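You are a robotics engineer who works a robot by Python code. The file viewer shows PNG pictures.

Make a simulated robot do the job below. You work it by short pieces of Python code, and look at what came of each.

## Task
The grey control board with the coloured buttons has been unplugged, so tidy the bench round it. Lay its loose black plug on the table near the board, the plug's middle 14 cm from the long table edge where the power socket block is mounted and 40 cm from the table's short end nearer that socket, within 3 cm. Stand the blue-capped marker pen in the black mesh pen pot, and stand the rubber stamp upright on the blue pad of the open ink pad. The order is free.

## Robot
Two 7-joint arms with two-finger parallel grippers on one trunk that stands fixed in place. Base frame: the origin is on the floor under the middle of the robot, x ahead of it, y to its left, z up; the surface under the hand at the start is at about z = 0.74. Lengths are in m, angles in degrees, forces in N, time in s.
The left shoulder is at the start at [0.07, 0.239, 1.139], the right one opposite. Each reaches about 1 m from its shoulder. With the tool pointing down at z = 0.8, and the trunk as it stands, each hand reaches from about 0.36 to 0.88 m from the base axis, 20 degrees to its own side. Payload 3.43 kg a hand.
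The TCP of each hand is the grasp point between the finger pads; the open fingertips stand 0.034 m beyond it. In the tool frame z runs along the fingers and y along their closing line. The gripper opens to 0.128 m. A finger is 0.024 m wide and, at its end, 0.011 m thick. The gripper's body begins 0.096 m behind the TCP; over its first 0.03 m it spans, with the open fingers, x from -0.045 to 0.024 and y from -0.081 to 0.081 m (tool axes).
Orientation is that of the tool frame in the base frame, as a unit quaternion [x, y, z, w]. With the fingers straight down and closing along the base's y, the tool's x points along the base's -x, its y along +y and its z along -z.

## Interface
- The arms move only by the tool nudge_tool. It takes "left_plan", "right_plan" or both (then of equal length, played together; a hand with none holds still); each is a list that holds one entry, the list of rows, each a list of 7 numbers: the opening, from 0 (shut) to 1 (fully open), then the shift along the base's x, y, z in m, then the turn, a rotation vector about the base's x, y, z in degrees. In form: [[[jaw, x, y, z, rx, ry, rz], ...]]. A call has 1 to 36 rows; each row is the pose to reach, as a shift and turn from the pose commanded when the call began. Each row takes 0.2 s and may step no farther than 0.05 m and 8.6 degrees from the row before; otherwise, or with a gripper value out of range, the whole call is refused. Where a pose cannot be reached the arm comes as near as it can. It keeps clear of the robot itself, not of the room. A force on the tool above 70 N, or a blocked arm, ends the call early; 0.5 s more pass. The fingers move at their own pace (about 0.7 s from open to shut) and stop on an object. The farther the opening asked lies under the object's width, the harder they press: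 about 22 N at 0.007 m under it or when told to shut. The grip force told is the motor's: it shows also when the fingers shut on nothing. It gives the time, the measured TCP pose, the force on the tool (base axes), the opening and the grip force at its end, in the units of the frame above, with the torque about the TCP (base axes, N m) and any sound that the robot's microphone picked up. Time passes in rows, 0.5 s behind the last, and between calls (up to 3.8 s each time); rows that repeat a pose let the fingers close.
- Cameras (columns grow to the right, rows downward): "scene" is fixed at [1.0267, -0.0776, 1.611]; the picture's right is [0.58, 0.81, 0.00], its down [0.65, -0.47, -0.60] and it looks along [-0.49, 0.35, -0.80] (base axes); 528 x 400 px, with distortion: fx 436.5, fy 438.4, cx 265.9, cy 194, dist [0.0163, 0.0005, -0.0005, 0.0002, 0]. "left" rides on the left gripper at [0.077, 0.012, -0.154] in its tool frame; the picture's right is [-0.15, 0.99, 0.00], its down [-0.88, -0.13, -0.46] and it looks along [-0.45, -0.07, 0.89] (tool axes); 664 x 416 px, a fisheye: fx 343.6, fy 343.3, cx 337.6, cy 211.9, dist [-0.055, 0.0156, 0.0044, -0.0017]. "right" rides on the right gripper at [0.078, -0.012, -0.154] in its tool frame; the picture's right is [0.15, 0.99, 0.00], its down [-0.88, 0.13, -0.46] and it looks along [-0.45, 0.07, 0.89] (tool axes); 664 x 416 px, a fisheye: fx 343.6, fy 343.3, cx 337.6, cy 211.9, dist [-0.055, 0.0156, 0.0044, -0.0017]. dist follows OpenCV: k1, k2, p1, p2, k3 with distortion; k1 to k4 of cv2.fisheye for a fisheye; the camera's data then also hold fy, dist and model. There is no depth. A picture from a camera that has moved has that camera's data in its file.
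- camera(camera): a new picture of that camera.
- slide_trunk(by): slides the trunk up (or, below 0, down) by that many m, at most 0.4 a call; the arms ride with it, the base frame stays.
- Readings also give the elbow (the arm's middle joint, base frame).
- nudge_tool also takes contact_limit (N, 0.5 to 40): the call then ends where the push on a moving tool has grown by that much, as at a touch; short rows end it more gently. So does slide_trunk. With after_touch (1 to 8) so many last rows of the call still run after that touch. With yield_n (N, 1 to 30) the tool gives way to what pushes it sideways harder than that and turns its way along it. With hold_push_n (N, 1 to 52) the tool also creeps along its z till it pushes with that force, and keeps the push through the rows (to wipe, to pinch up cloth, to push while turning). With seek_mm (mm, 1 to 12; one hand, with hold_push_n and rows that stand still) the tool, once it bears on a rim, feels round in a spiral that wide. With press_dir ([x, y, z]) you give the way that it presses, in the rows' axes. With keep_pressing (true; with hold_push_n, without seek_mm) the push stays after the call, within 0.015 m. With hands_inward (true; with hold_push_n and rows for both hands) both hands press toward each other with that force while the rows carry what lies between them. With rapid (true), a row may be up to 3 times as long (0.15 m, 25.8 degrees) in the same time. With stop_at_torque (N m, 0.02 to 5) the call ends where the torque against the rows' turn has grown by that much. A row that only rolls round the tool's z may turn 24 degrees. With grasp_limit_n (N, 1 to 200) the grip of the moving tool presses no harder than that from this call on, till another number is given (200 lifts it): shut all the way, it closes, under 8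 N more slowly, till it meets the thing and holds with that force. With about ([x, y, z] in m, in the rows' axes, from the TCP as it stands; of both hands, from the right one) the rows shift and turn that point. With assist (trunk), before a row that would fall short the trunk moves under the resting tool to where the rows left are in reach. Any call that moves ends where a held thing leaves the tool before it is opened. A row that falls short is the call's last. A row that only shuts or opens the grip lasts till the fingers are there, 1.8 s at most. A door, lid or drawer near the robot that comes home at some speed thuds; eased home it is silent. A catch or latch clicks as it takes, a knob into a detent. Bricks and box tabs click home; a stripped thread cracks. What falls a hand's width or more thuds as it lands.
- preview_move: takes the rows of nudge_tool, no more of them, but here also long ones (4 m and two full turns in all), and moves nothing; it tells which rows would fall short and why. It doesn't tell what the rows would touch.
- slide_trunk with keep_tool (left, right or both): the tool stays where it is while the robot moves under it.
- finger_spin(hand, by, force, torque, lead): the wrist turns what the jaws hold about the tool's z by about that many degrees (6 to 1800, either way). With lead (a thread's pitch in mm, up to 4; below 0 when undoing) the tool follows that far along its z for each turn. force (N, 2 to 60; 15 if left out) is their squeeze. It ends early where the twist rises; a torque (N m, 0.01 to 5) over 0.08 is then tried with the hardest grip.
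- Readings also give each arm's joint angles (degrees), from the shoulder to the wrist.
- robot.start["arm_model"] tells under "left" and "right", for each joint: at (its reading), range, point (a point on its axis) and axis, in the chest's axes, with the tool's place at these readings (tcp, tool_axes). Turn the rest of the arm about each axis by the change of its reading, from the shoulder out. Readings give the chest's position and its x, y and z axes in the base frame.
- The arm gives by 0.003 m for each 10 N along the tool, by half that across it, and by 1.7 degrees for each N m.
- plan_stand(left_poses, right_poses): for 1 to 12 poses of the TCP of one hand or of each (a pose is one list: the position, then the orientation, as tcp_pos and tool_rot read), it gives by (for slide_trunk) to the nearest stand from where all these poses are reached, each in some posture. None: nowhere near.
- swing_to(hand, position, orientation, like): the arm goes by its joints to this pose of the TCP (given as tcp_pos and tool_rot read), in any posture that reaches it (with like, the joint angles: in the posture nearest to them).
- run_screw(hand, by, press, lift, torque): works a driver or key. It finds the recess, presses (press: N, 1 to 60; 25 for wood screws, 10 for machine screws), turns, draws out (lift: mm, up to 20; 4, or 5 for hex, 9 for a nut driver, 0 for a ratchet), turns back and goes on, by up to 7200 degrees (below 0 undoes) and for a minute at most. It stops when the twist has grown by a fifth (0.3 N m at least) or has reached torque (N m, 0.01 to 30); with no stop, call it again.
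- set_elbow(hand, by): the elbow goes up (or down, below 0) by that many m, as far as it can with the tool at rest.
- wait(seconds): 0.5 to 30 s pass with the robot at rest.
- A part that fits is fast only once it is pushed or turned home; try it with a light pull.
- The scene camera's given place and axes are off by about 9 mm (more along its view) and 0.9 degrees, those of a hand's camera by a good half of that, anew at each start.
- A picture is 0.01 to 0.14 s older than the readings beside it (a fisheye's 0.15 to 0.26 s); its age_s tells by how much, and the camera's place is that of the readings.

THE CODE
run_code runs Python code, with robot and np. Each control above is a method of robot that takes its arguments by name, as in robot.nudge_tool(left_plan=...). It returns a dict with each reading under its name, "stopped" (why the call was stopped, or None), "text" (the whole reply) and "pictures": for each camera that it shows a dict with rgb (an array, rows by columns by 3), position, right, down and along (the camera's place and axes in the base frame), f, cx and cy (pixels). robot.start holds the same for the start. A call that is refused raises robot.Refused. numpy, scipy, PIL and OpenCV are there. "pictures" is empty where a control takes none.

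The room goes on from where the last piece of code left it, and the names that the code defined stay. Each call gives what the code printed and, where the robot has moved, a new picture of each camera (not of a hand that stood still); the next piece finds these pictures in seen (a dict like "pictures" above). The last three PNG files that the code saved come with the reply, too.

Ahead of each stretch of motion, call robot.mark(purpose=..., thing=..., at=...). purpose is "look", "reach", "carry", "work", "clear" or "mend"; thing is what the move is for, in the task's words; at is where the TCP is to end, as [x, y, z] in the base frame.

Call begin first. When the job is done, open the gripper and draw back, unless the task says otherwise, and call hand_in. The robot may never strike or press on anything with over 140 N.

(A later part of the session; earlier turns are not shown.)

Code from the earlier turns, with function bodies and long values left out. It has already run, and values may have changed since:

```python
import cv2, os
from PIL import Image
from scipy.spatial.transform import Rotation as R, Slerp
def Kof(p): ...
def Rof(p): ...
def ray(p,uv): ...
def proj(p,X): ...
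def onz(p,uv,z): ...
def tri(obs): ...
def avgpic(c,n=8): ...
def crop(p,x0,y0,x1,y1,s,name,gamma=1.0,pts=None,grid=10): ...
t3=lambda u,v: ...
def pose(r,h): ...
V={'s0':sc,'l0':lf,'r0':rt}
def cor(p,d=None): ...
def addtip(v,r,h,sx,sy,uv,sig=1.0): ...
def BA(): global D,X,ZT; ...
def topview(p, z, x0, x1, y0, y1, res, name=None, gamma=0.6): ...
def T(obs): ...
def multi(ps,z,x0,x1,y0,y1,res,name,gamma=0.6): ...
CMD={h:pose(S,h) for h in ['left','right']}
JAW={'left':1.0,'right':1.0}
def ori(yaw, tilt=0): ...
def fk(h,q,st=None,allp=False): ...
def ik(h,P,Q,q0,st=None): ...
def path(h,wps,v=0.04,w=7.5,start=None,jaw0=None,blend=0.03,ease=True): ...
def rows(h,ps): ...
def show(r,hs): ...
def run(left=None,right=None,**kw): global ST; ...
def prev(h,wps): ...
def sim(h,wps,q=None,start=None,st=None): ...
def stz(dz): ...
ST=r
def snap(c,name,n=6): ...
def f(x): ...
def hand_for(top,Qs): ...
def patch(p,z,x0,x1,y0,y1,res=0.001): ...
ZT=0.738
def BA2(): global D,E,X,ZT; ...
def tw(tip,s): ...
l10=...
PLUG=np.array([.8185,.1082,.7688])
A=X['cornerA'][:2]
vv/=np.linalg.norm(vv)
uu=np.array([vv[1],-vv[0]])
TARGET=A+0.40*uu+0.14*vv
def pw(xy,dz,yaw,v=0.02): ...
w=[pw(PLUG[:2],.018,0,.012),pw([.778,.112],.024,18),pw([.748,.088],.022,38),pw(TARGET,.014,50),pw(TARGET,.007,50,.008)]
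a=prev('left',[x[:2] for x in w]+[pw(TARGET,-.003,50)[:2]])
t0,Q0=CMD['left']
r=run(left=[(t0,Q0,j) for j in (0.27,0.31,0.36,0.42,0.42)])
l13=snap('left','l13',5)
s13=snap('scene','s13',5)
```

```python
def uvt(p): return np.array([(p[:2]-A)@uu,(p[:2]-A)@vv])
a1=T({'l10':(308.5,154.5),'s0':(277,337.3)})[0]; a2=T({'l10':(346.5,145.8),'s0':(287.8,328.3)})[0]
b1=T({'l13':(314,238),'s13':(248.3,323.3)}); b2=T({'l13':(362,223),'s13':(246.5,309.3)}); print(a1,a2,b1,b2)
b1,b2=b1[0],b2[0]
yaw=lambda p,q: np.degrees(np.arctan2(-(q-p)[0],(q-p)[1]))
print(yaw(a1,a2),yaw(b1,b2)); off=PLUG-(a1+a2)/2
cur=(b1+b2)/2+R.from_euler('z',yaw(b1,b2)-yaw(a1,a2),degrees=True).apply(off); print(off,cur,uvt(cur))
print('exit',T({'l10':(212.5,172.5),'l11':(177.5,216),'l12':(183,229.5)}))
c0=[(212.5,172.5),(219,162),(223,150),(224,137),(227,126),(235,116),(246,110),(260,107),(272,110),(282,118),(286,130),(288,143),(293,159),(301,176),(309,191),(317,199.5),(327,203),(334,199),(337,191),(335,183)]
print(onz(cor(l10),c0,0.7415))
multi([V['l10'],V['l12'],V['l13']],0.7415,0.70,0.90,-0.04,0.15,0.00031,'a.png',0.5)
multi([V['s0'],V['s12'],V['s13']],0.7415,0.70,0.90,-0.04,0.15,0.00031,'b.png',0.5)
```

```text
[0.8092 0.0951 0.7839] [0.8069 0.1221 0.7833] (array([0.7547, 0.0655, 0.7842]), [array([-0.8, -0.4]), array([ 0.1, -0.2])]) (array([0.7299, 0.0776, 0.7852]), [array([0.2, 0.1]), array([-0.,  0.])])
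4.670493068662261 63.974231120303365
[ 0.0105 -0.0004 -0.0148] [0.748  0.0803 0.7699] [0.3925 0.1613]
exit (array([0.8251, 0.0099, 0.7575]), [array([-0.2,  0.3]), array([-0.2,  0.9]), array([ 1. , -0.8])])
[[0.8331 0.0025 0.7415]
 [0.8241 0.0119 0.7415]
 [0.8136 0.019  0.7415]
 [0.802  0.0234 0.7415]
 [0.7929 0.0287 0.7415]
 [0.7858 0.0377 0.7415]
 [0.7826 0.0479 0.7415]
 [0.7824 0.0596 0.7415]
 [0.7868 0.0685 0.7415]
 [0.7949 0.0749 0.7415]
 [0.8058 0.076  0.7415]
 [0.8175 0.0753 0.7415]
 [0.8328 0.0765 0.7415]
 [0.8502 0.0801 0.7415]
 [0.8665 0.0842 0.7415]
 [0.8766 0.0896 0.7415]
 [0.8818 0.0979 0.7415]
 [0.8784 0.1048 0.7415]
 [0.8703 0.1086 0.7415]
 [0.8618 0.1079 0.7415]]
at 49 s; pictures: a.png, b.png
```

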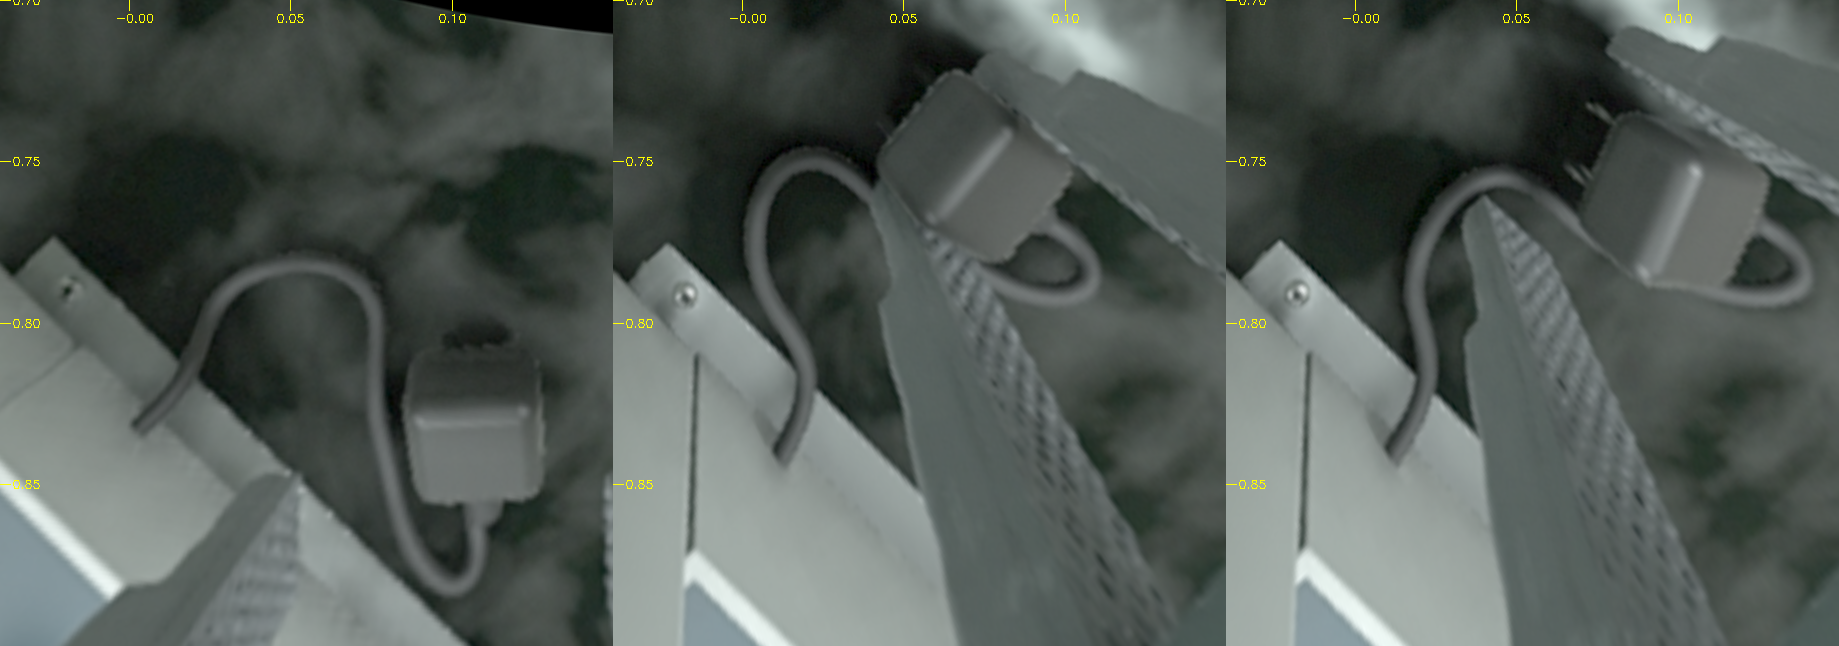

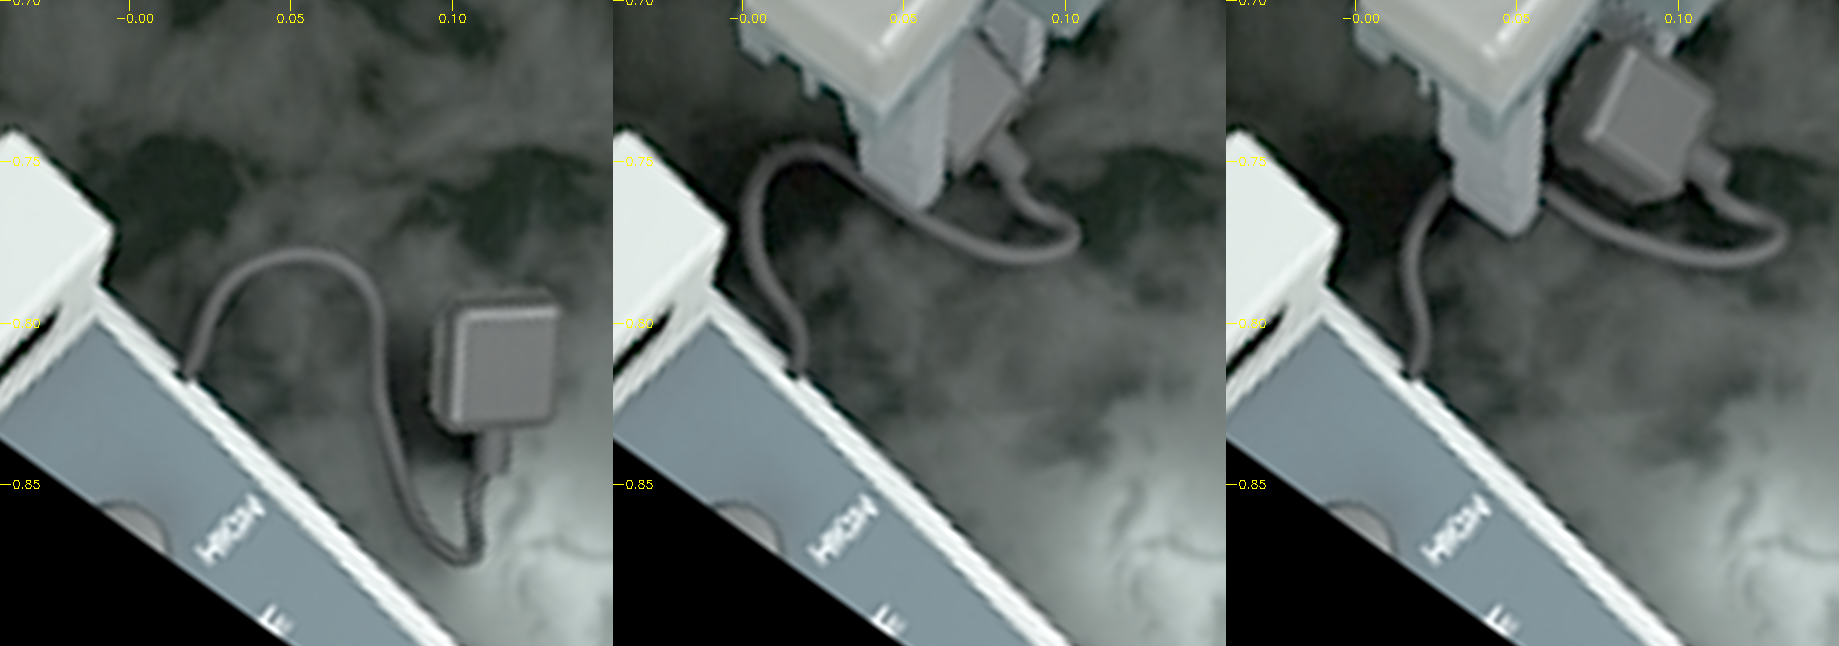

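```python
from scipy.interpolate import splprep,splev
from scipy.optimize import minimize
rest=np.array([[.8251,.0099],[.817,.0158],[.808,.0205],[.800,.0238],[.7925,.0287],[.7852,.0377],[.7818,.048],[.7816,.0596],[.786,.0685],[.7945,.075],[.8058,.0765],[.8175,.0765],[.8328,.078],[.8502,.082],[.864,.087],[.873,.092],[.8765,.099],[.8735,.1055],[.865,.1075],[.857,.1075],[.848,.108]])
tck,_=splprep(rest.T,s=2e-6); pp=np.array(splev(np.linspace(0,1,1000),tck)).T; sl_=np.r_[0,np.cumsum(np.linalg.norm(np.diff(pp,axis=0),axis=1))]
N=24; nodes=np.c_[[np.interp(np.linspace(0,sl_[-1],N+1),sl_,pp[:,k]) for k in (0,1)]].T; seg=np.diff(nodes,axis=0); ds=sl_[-1]/N; print('len',sl_[-1])
segs=np.vstack([seg,PLUG[:2]-nodes[-1]])
def shape(k):
    a=np.cumsum(k); c,s=np.cos(a),np.sin(a); d=np.c_[c*segs[:,0]-s*segs[:,1],s*segs[:,0]+c*segs[:,1]]
    return np.vstack([nodes[0],nodes[0]+np.cumsum(d,0)]),a[-1]
def solve(xy,yw):
    con=lambda k:np.r_[(shape(k)[0][-1]-xy)*20,shape(k)[1]-np.radians(yw)]
    s=minimize(lambda k:.5*k@k,np.zeros(N+1),jac=lambda k:k,constraints={'type':'eq','fun':con},method='SLSQP',options={'ftol':1e-12,'maxiter':200})
    P,_=shape(s.x); rr=P[-1]-P[:-1]
    w=np.linalg.lstsq(np.c_[-rr[:,1],rr[:,0],np.ones(N+1)],s.x/ds,rcond=None)[0]
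    return -w,P,s.fun/ds
w0,Ph,_=solve(np.array([.7387,.061]),50); EI=1.22/np.linalg.norm(w0[:2]); print('held',w0*EI,EI)
w1,Pn,_=solve(cur[:2],59.5); print('now',w1*EI)
for name,xy in (('target',TARGET),('t-1cm u',TARGET-.01*uu),('t-1cm v',TARGET-.01*vv),('t-1,-1',TARGET-.01*vv-.01*uu),('t-1.5,-.5',TARGET-.005*vv-.015*uu)):
    for yw in (60,70,75,80,85,90,100):
        w_,_,En=solve(xy,yw); print(name,yw,(w_*EI).round(3),'|F| %.2f E %.4f'%(np.linalg.norm(w_[:2])*EI,En*EI))
ims=[]
for v,P in (('s12',Ph),('s13',Pn),('s13',solve(TARGET,80)[1])):
    a=topview(V[v],0.7415,0.70,0.90,-0.04,0.15,0.00031,None,0.5)
    for x,y in P: cv2.circle(a,(int((y+.04)/.00031),int((x-.7)/.00031)),3,(255,0,0),-1)
    ims.append(a)
Image.fromarray(np.hstack(ims)).save('a.png')
```

```text
len 0.2151777976527555
held [0.1368 1.2123 0.0386] 0.0021917783912405206
now [0.1429 0.5789 0.0106]
target 60 [0.052 1.099 0.029] |F| 1.10 E 0.0324
target 70 [-0.009  0.968  0.02 ] |F| 0.97 E 0.0282
target 75 [-0.033  0.905  0.015] |F| 0.91 E 0.0266
target 80 [-0.052  0.842  0.011] |F| 0.84 E 0.0255
target 85 [-0.067  0.781  0.008] |F| 0.78 E 0.0246
target 90 [-0.078  0.721  0.004] |F| 0.73 E 0.0241
target 100 [-0.086  0.605 -0.003] |F| 0.61 E 0.0241
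t-1cm u 60 [0.068 0.879 0.025] |F| 0.88 E 0.0258
t-1cm u 70 [0.04  0.724 0.015] |F| 0.73 E 0.0223
t-1cm u 75 [0.035 0.646 0.011] |F| 0.65 E 0.0211
t-1cm u 80 [0.037 0.567 0.006] |F| 0.57 E 0.0204
t-1cm u 85 [0.045 0.488 0.002] |F| 0.49 E 0.0200
t-1cm u 90 [ 0.06   0.407 -0.002] |F| 0.41 E 0.0200
t-1cm u 100 [ 0.114  0.242 -0.01 ] |F| 0.27 E 0.0210
t-1cm v 60 [-0.026  1.231  0.038] |F| 1.23 E 0.0408
t-1cm v 70 [-0.082  1.088  0.027] |F| 1.09 E 0.0351
t-1cm v 75 [-0.104  1.019  0.022] |F| 1.02 E 0.0330
t-1cm v 80 [-0.121  0.952  0.018] |F| 0.96 E 0.0312
t-1cm v 85 [-0.134  0.885  0.014] |F| 0.90 E 0.0298
t-1cm v 90 [-0.142  0.82   0.01 ] |F| 0.83 E 0.0288
t-1cm v 100 [-0.144  0.692  0.002] |F| 0.71 E 0.0278
t-1,-1 60 [0.002 1.006 0.033] |F| 1.01 E 0.0327
t-1,-1 70 [-0.02   0.846  0.022] |F| 0.85 E 0.0279
t-1,-1 75 [-0.022  0.766  0.017] |F| 0.77 E 0.0262
t-1,-1 80 [-0.018  0.685  0.012] |F| 0.69 E 0.0249
t-1,-1 85 [-0.007  0.603  0.008] |F| 0.60 E 0.0240
t-1,-1 90 [0.012 0.519 0.003] |F| 0.52 E 0.0236
t-1,-1 100 [ 0.075  0.347 -0.006] |F| 0.36 E 0.0238
t-1.5,-.5 60 [0.061 0.827 0.027] |F| 0.83 E 0.0263
t-1.5,-.5 70 [0.055 0.655 0.016] |F| 0.66 E 0.0226
t-1.5,-.5 75 [0.063 0.566 0.01 ] |F| 0.57 E 0.0214
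t-1.5,-.5 80 [0.078 0.475 0.005] |F| 0.48 E 0.0208
t-1.5,-.5 85 [0.103 0.382 0.   ] |F| 0.40 E 0.0205
t-1.5,-.5 90 [ 0.137  0.285 -0.004] |F| 0.32 E 0.0207
t-1.5,-.5 100 [ 0.24   0.08  -0.014] |F| 0.25 E 0.0223
at 49 s; pictures: a.png
```

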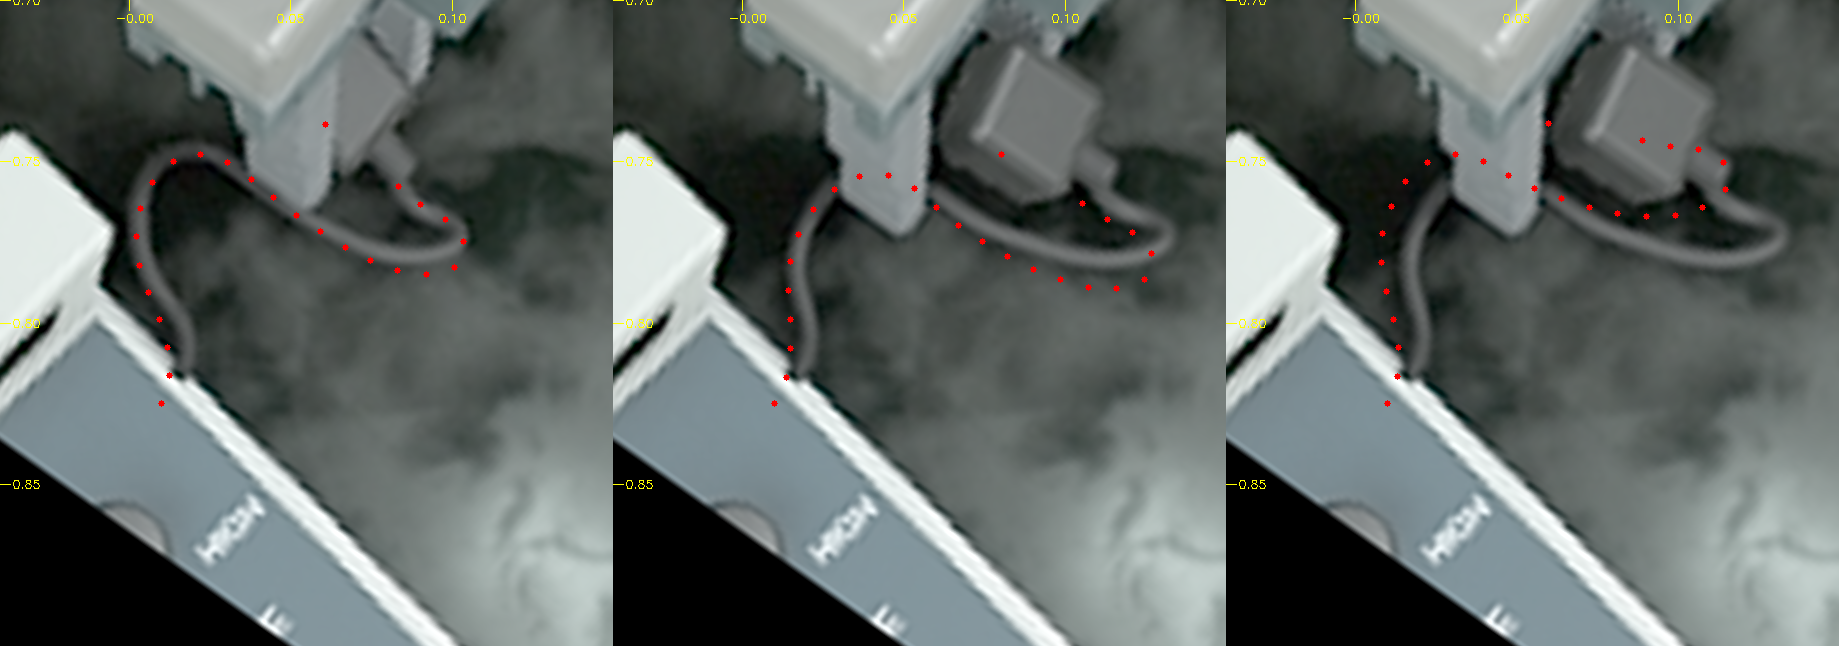

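```python
G2,Qg2,_,_=pw(cur[:2]+[-.0005,-.001],.003,64)
TG=TARGET-0.008*uu
a=prev('left',[(G2,Qg2),pw(TG,.009,97)[:2],pw(TG,-.002,97)[:2],pw(TG,.09,97)[:2]])
print(solve(TG,97)[0]*EI,solve(cur[:2],64)[0]*EI)
if 'every row' in a['text']:
    robot.mark(purpose='mend',thing='black plug',at=G2.tolist())
    ps=path('left',[(G2,Qg2,0.48,0.01)],w=5)
    ps+=[(G2,Qg2,0.42),(G2,Qg2,0.32),(G2,Qg2,0.18),(G2,Qg2,0.18)]
    r=run(left=ps)
    l14=snap('left','l14',5); s14=snap('scene','s14',5)
    crop(l14,180,60,480,330,4,'a.png',0.5,grid=20); crop(s14,195,270,325,385,8,'b.png',0.5)
```

```text
every row is in reach
[ 0.0515  0.3684 -0.0057] [0.1251 0.5151 0.0069]
t 52.0 stopped None chest [0.0048, -0.0, 1.1358]
left {'tcp_pos': [0.7465, 0.0794, 0.788], 'tool_rot': [-0.528, 0.844, 0.047, 0.075], 'contact_force': [0.3, 1.0, -0.4], 'mean force': [-0.29, 0.42, 0.28], 'torque': [0.02, -0.02, 0.04], 'grip_width': 0.0353, 'grasp_force': 22.4, 'joint angles': [84.8, 9.9, -99.6, 61.4, 81.2, -82.8, 117.6], 'elbow': [0.4959, 0.2821, 1.0935]}
["left joints allow a turn about the tool's z of: [290.0, -50.0]"]
at 52 s; pictures: scene, left, a.png, b.png
```

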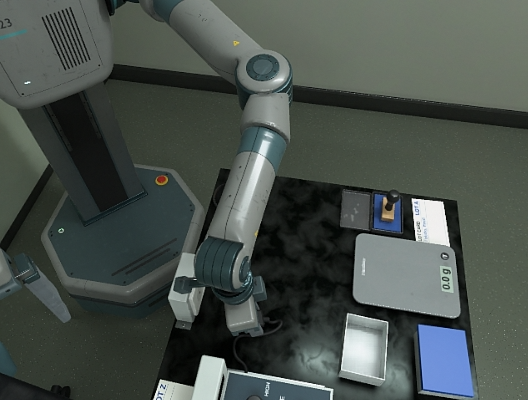

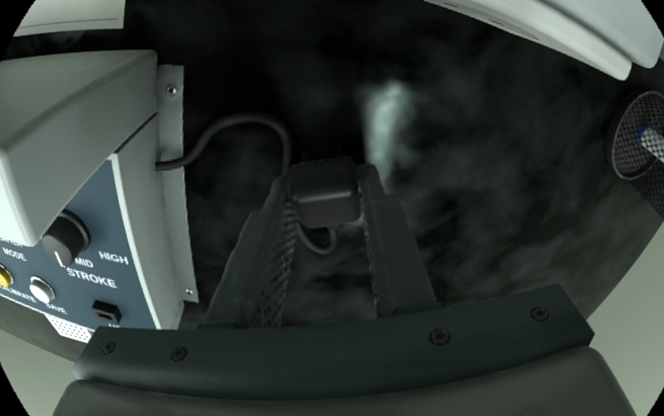

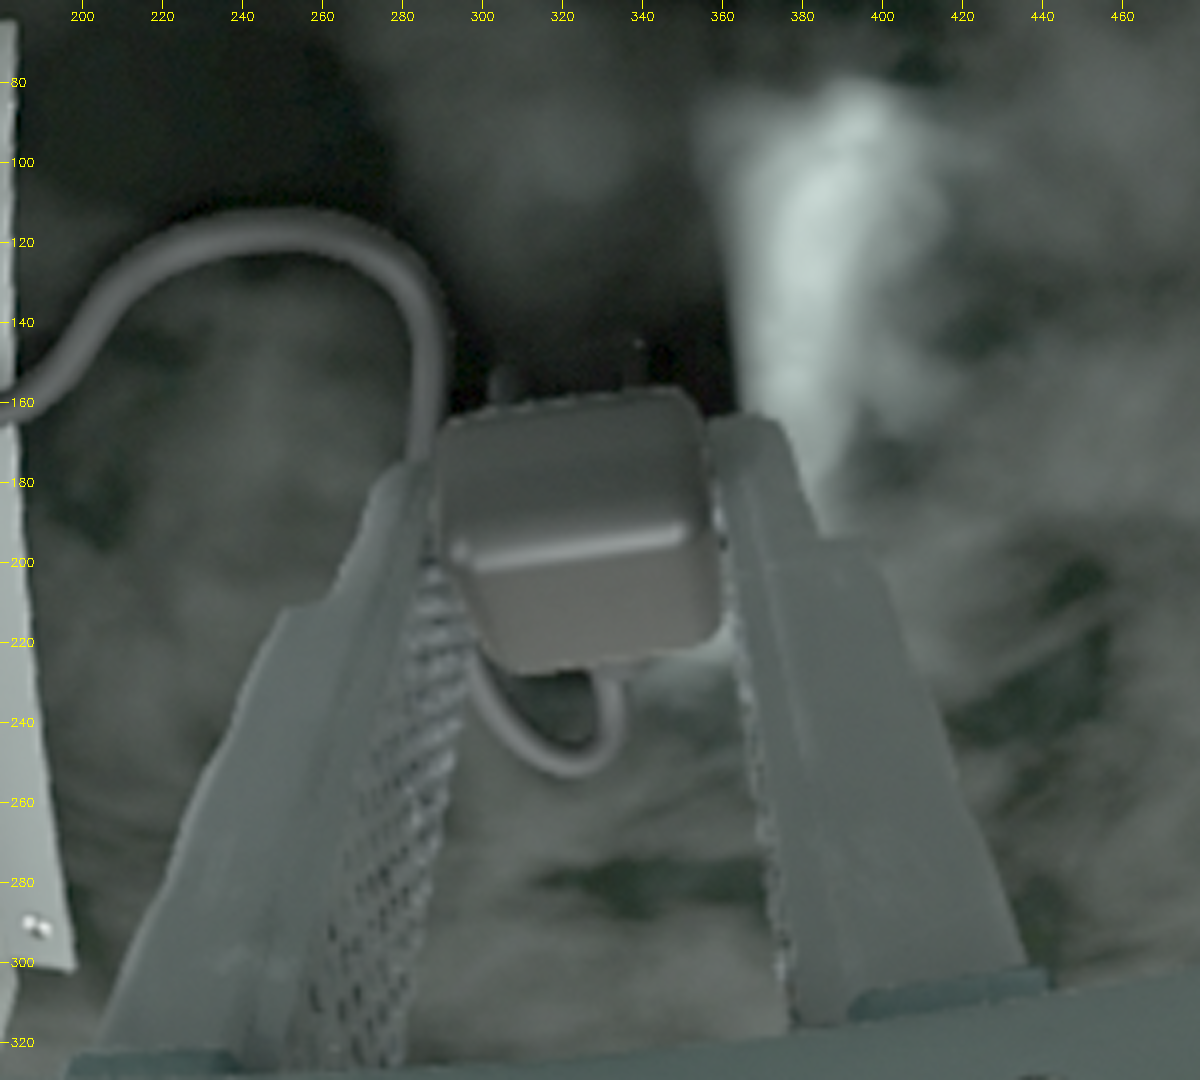

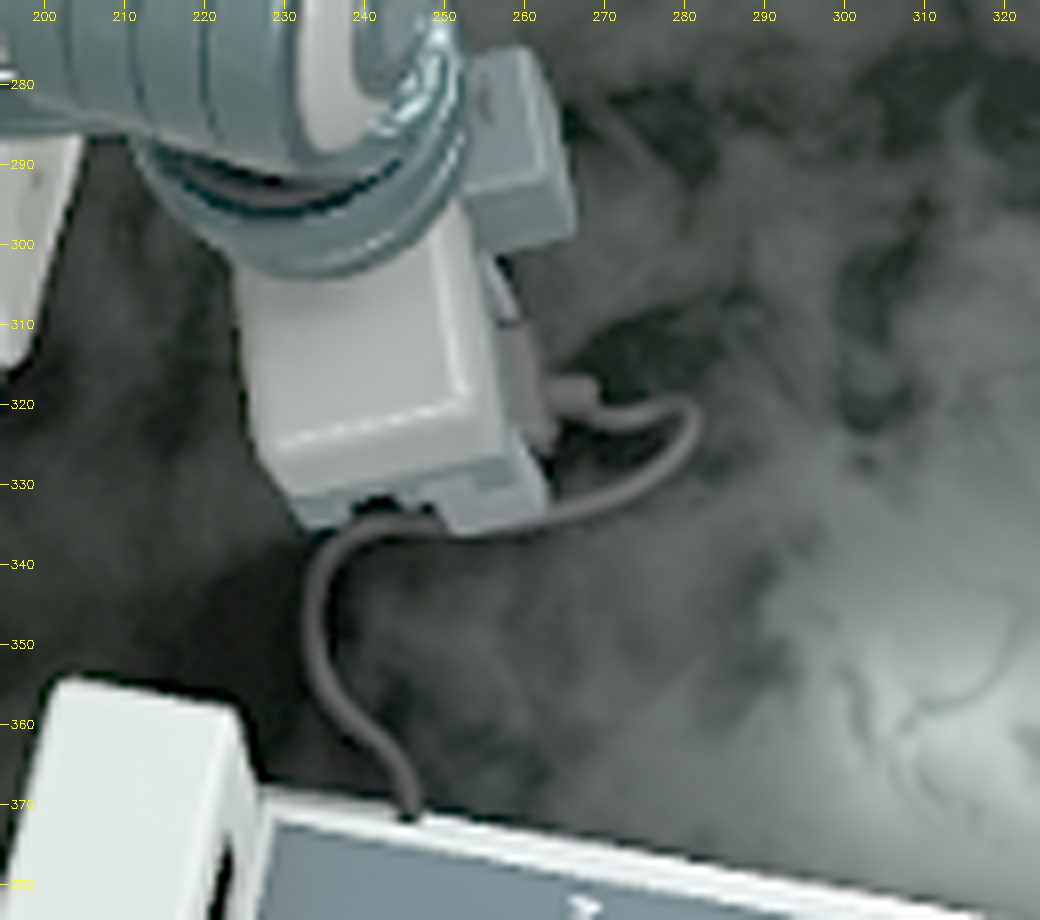

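```python
pin=onz(cor(l14),[(305,152),(338,147)],ZT+.002)[:,:2]
t,Q=pose(ST,'left'); c=(t+Q.apply([0,0,.019]))[:2]
rot=lambda a:np.array([[np.cos(np.radians(a)),-np.sin(np.radians(a))],[np.sin(np.radians(a)),np.cos(np.radians(a))]])
pinT=(pin-c)@rot(64); print(c,pinT)
def gap(xy,yw):
    w_,P,_=solve(xy,yw); PP=np.c_[[np.interp(np.linspace(0,N,300),np.arange(N+1),P[:-1,k]) for k in (0,1)]].T
    return (w_*EI).round(3),np.linalg.norm(PP-(xy+rot(yw)@pinT[0]),axis=1).min().round(4)
print('now',gap(c,64))
for du,dv in ((0,0),(-.005,0),(-.008,0),(-.011,0),(-.011,-.004),(-.008,.004)):
    for yw in (85,92,97,104): print(du,dv,yw,*gap(TARGET+du*uu+dv*vv,yw))
print('seen gap',np.linalg.norm(onz(cor(l14),(286.5,153),.7415)[:2]-pin[0]))
```

```text
[0.748  0.0824] [[-0.015  -0.0118]
 [-0.0153  0.0081]]
now (array([0.132, 0.449, 0.005]), np.float64(0.0102))
0 0 85 [-0.067  0.781  0.008] 0.0024
0 0 92 [-0.081  0.697  0.003] 0.0003
0 0 97 [-0.085  0.639 -0.001] 0.0014
0 0 104 [-0.085  0.56  -0.005] 0.0034
-0.005 0 85 [-0.018  0.641  0.005] 0.0057
-0.005 0 92 [-0.015  0.545 -0.   ] 0.0035
-0.005 0 97 [-0.006  0.476 -0.004] 0.0019
-0.005 0 104 [ 0.017  0.381 -0.008] 0.0004
-0.008 0 85 [0.018 0.551 0.003] 0.0078
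-0.008 0 92 [ 0.033  0.445 -0.002] 0.0055
-0.008 0 97 [ 0.052  0.368 -0.006] 0.004
-0.008 0 104 [ 0.09   0.261 -0.01 ] 0.0019
-0.011 0 85 [0.059 0.455 0.001] 0.0099
-0.011 0 92 [ 0.088  0.337 -0.005] 0.0076
-0.011 0 97 [ 0.117  0.251 -0.008] 0.0061
-0.011 0 104 [ 0.174  0.13  -0.013] 0.004
-0.011 -0.004 85 [0.04  0.505 0.003] 0.0112
-0.011 -0.004 92 [ 0.069  0.387 -0.003] 0.009
-0.011 -0.004 97 [ 0.101  0.3   -0.007] 0.0074
-0.011 -0.004 104 [ 0.16   0.176 -0.012] 0.0053
-0.008 0.004 85 [0.038 0.497 0.001] 0.0065
-0.008 0.004 92 [ 0.052  0.392 -0.004] 0.0043
-0.008 0.004 97 [ 0.07   0.317 -0.007] 0.0028
-0.008 0.004 104 [ 0.106  0.212 -0.012] 0.0007
seen gap 0.011002126215580749
at 52 s; pictures: none, as the robot has not moved
```

```python
TG=TARGET-0.0105*uu-0.003*vv
robot.mark(purpose='mend',thing='black plug',at=pw(TG,.003,95)[0].tolist())
t0,Q0=CMD['left']
w=[(t0+[0,0,.004],Q0,None,.004),pw(TG,.007,95,.008),pw(TG,.0027,95,.002)]
ps=path('left',w,w=6); ps+=[ps[-1]]*2
r=run(left=ps)
l15=snap('left','l15',5); s15=snap('scene','s15',5)
crop(l15,180,60,480,330,4,'a.png',0.5,grid=20); crop(s15,195,270,325,385,8,'b.png',0.5)
```

```text
t 54.5 stopped None chest [0.0047, -0.0001, 1.1358]
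left {'tcp_pos': [0.7307, 0.0635, 0.7886], 'tool_rot': [0.735, -0.672, -0.065, -0.059], 'contact_force': [-0.3, 0.8, 0.7], 'mean force': [-0.04, 0.73, 0.54], 'torque': [0.0, 0.01, -0.01], 'grip_width': 0.0352, 'grasp_force': 21.3, 'joint angles': [83.2, 7.2, -96.5, 58.0, 82.4, -88.4, 147.0], 'elbow': [0.4945, 0.2616, 1.0838]}
["left joints allow a turn about the tool's z of: [310.0, -20.0]"]
at 55 s; pictures: scene, left, a.png, b.png
```

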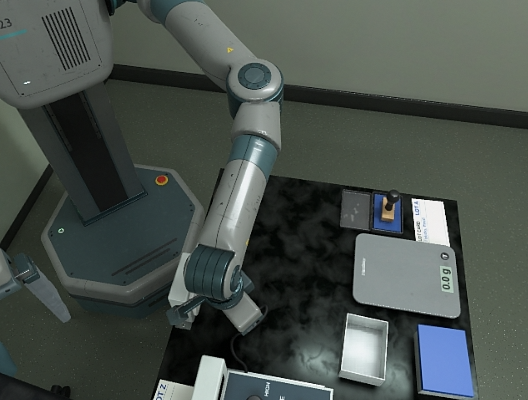

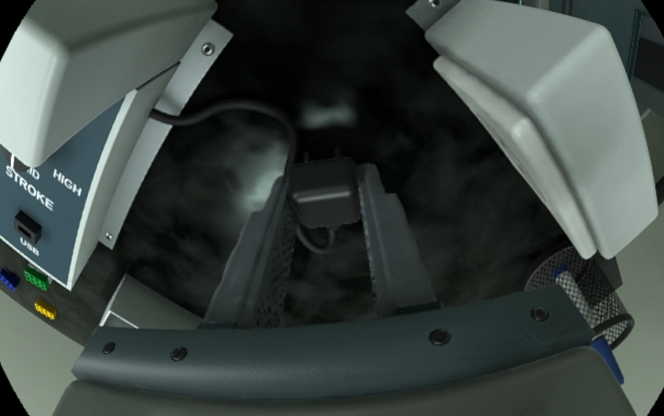

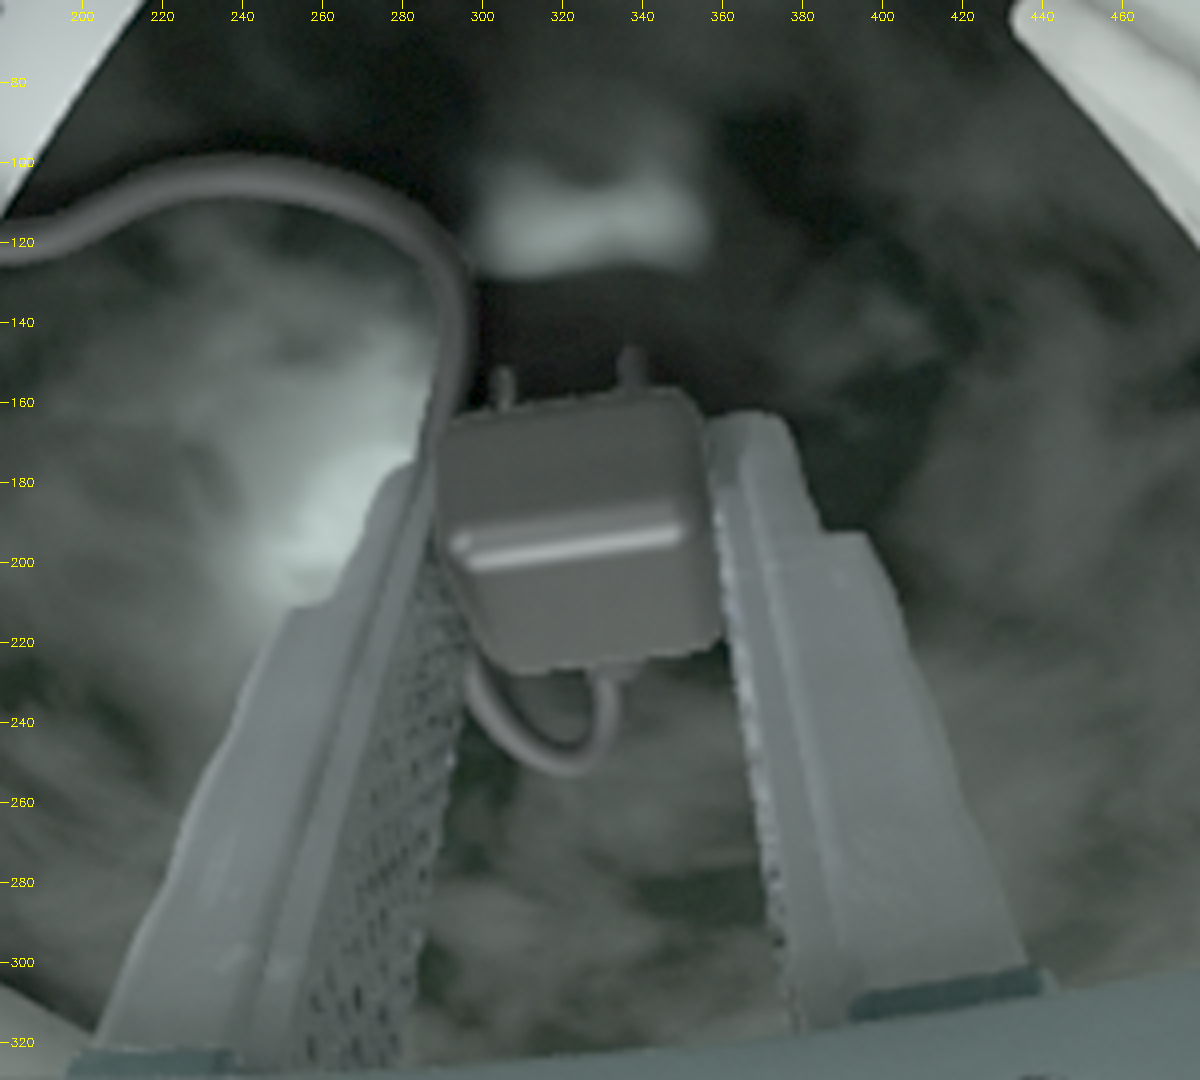

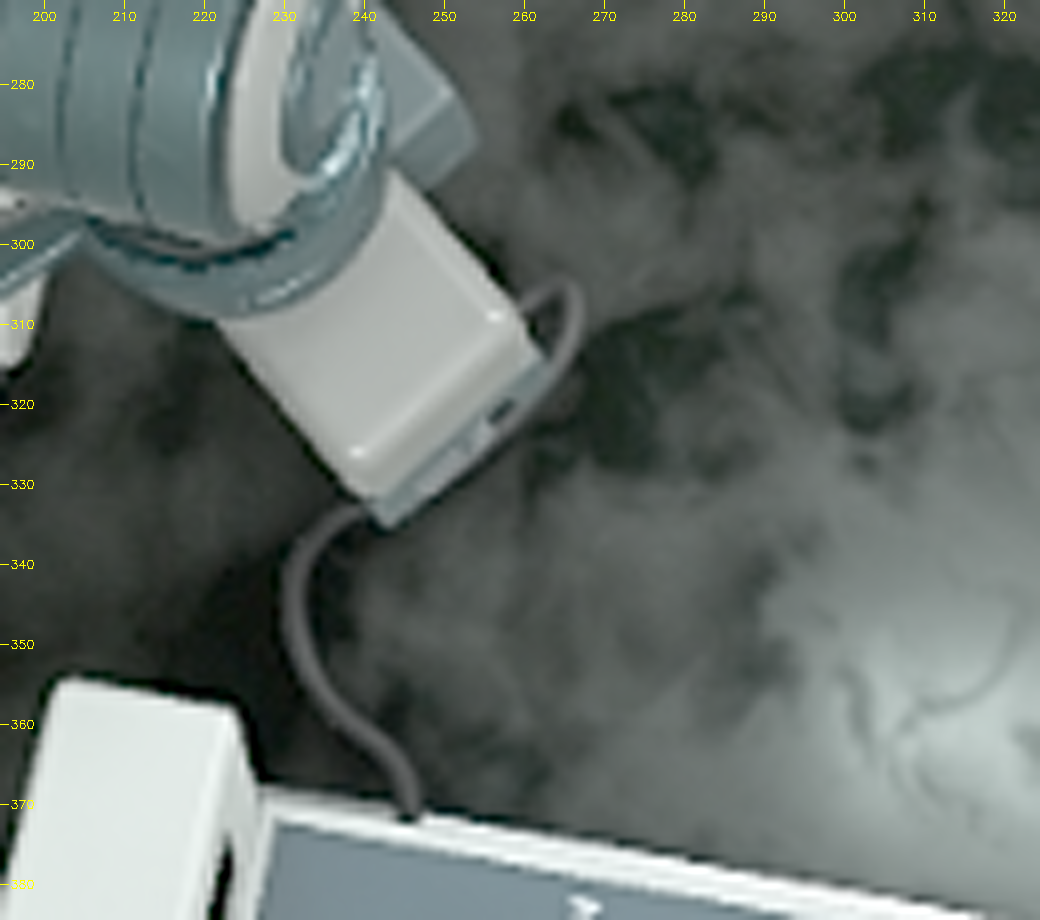

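```python
t0,Q0=CMD['left']
robot.mark(purpose='clear',thing='black plug',at=[.66,.20,.99])
r=run(left=[(t0,Q0,j) for j in (0.27,0.31,0.37,0.45,0.45)])
l16=snap('left','l16',5); r16=snap('right','r16',5)
crop(l16,180,60,480,330,4,'a.png',0.5,grid=20); crop(r16,440,120,570,250,7,'c.png',0.5)
```

```text
t 56.1 stopped None chest [0.0048, -0.0001, 1.1358]
left {'tcp_pos': [0.7293, 0.0632, 0.7862], 'tool_rot': [0.735, -0.672, -0.066, -0.059], 'contact_force': [0.4, -0.3, -0.1], 'mean force': [0.07, -0.09, 0.49], 'torque': [-0.02, 0.01, -0.02], 'grip_width': 0.0574, 'grasp_force': 0.1, 'joint angles': [83.1, 7.2, -96.6, 57.8, 82.4, -88.5, 146.9], 'elbow': [0.4947, 0.2601, 1.082]}
["left joints allow a turn about the tool's z of: [310.0, -20.0]"]
at 56 s; pictures: scene, left, a.png, c.png
```

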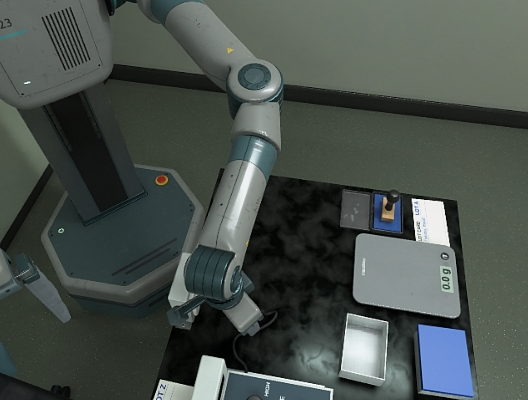

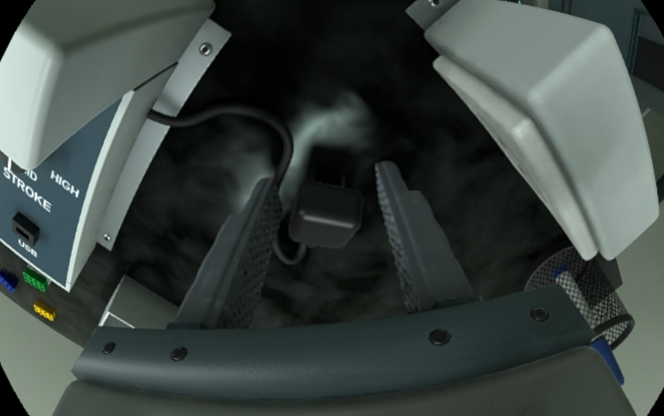

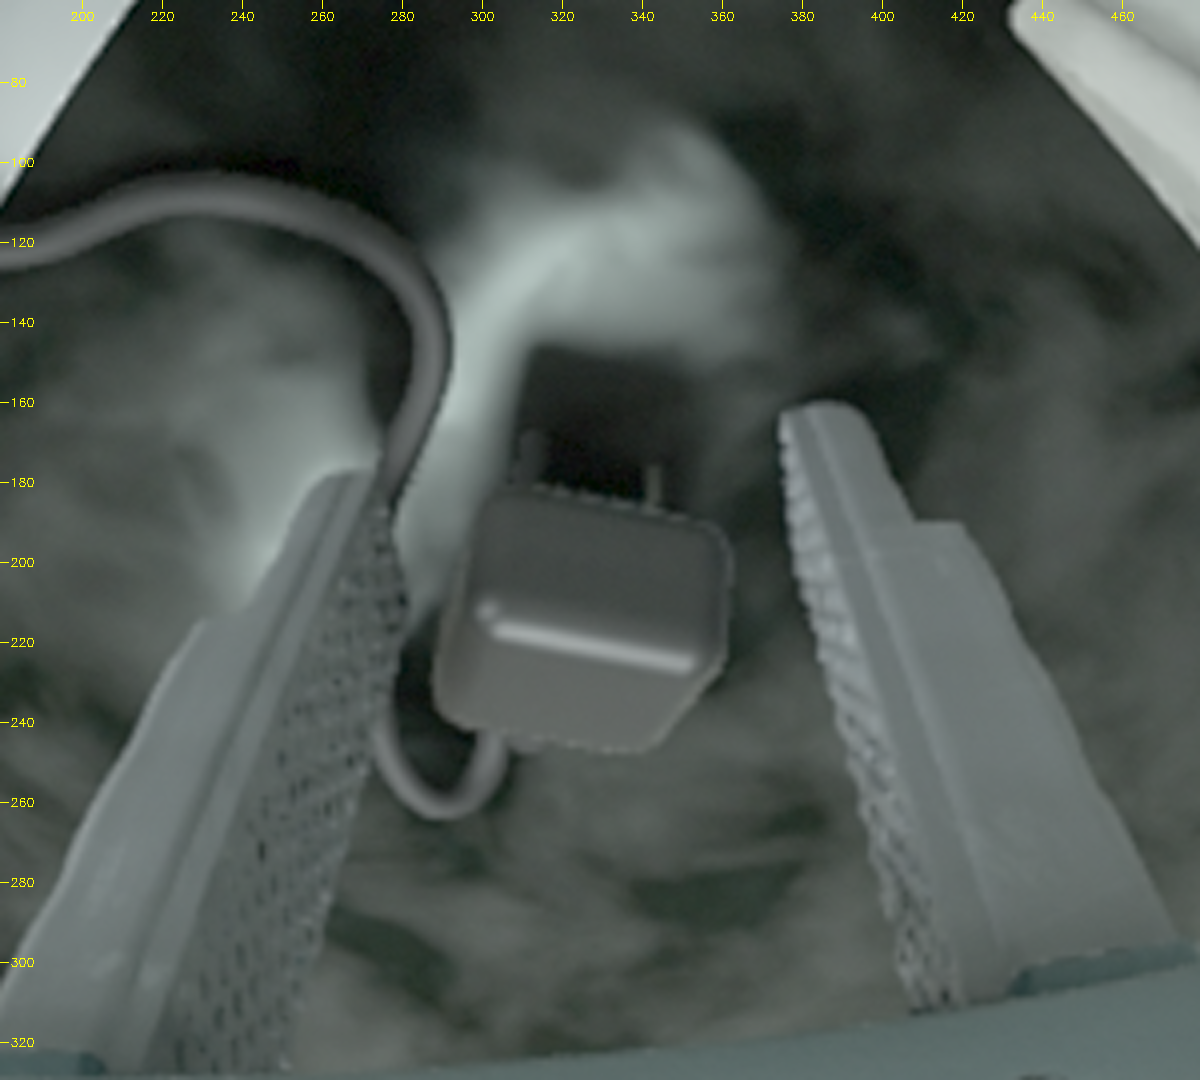

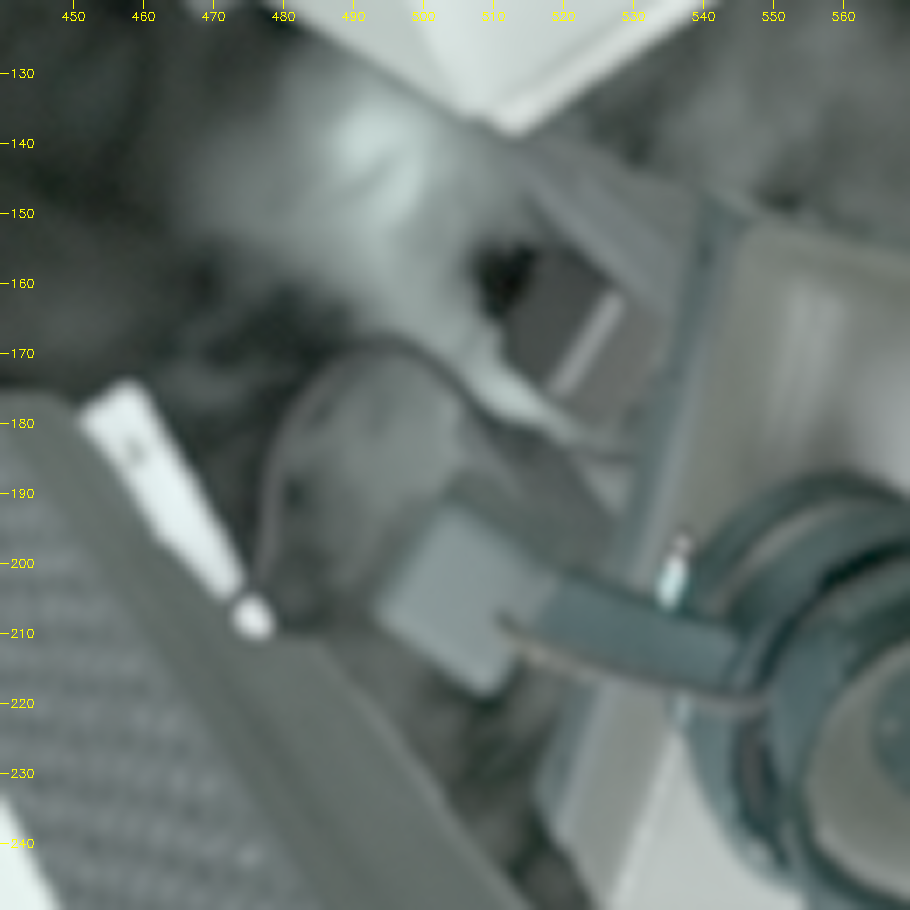

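```python
def plugfrom(p,uvs):
    pn=onz(cor(p),uvs,ZT+.002)[:,:2]
    d=pn[1]-pn[0]; dT=pinT[1]-pinT[0]; yw=np.degrees(np.arctan2(d[1],d[0])-np.arctan2(dT[1],dT[0]))%360
    c=pn.mean(0)-rot(yw)@np.array([pinT[:,0].mean(),0]); return c,yw
for nm,p,uvs in (('held',l15,[(305,152),(337,146.5)]),('now',l16,[(312,167),(341.5,175.5)]),('first',l13,[(319.5,188),(347,175)])):
    c,yw=plugfrom(p,uvs); print(nm,c,yw,uvt(c),np.linalg.norm(c-TARGET),solve(c,yw)[0]*EI)
e1=T({'l16':(303,216),'r16':(519,175.5)}); e2=T({'l16':(353,225.5),'r16':(528,161.5)}); print(e1,e2)
m=(e1[0]+e2[0])/2; yw=yaw(e1[0],e2[0]); c=m[:2]+rot(yw)@[.0105,0]; print(c,yw,uvt(c),np.linalg.norm(c-TARGET))
r=robot.wait(seconds=4); ST=r; print(r['time_s'])
l17=snap('left','l17',5)
def shift(a,b,box):
    x0,y0,x1,y1=box; f=lambda p:p['rgb'].mean(2)[y0:y1,x0:x1].astype(np.float32)
    return cv2.findTransformECC(f(a),f(b),np.eye(2,3,dtype=np.float32),cv2.MOTION_EUCLIDEAN)[1]
print(shift(l16,l17,(285,175,368,255)),shift(l16,l17,(170,20,240,100)))
crop(l17,180,60,480,330,4,'a.png',0.5,grid=20)
```

```text
held [0.7303 0.0672] 96.25034678095864 [0.3893 0.1396] 0.010741197995930457 [ 0.1044  0.2806 -0.0074]
now [0.7353 0.081 ] 66.69481542819483 [0.3831 0.1528] 0.02123451090841785 [0.1476 0.3829 0.0051]
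first [0.7468 0.0834] 69.66887868383336 [0.3895 0.1626] 0.024972218908176944 [ 0.1272  0.3241 -0.0001]
(array([0.7419, 0.0686, 0.7795]), [array([ 0.7, -2.3]), array([0.6, 0.5])]) (array([0.7159, 0.0799, 0.7763]), [array([ 0.5, -1.9]), array([0.5, 0.4])])
[0.7331 0.0839] 66.62123663930626 [0.3794 0.1533] 0.024520682706323384
60.1
[[ 1.     -0.      0.0794]
 [ 0.      1.     -0.0542]] [[ 1.     -0.0008  0.1339]
 [ 0.0008  1.     -0.0858]]
at 60 s; pictures: scene, a.png
```

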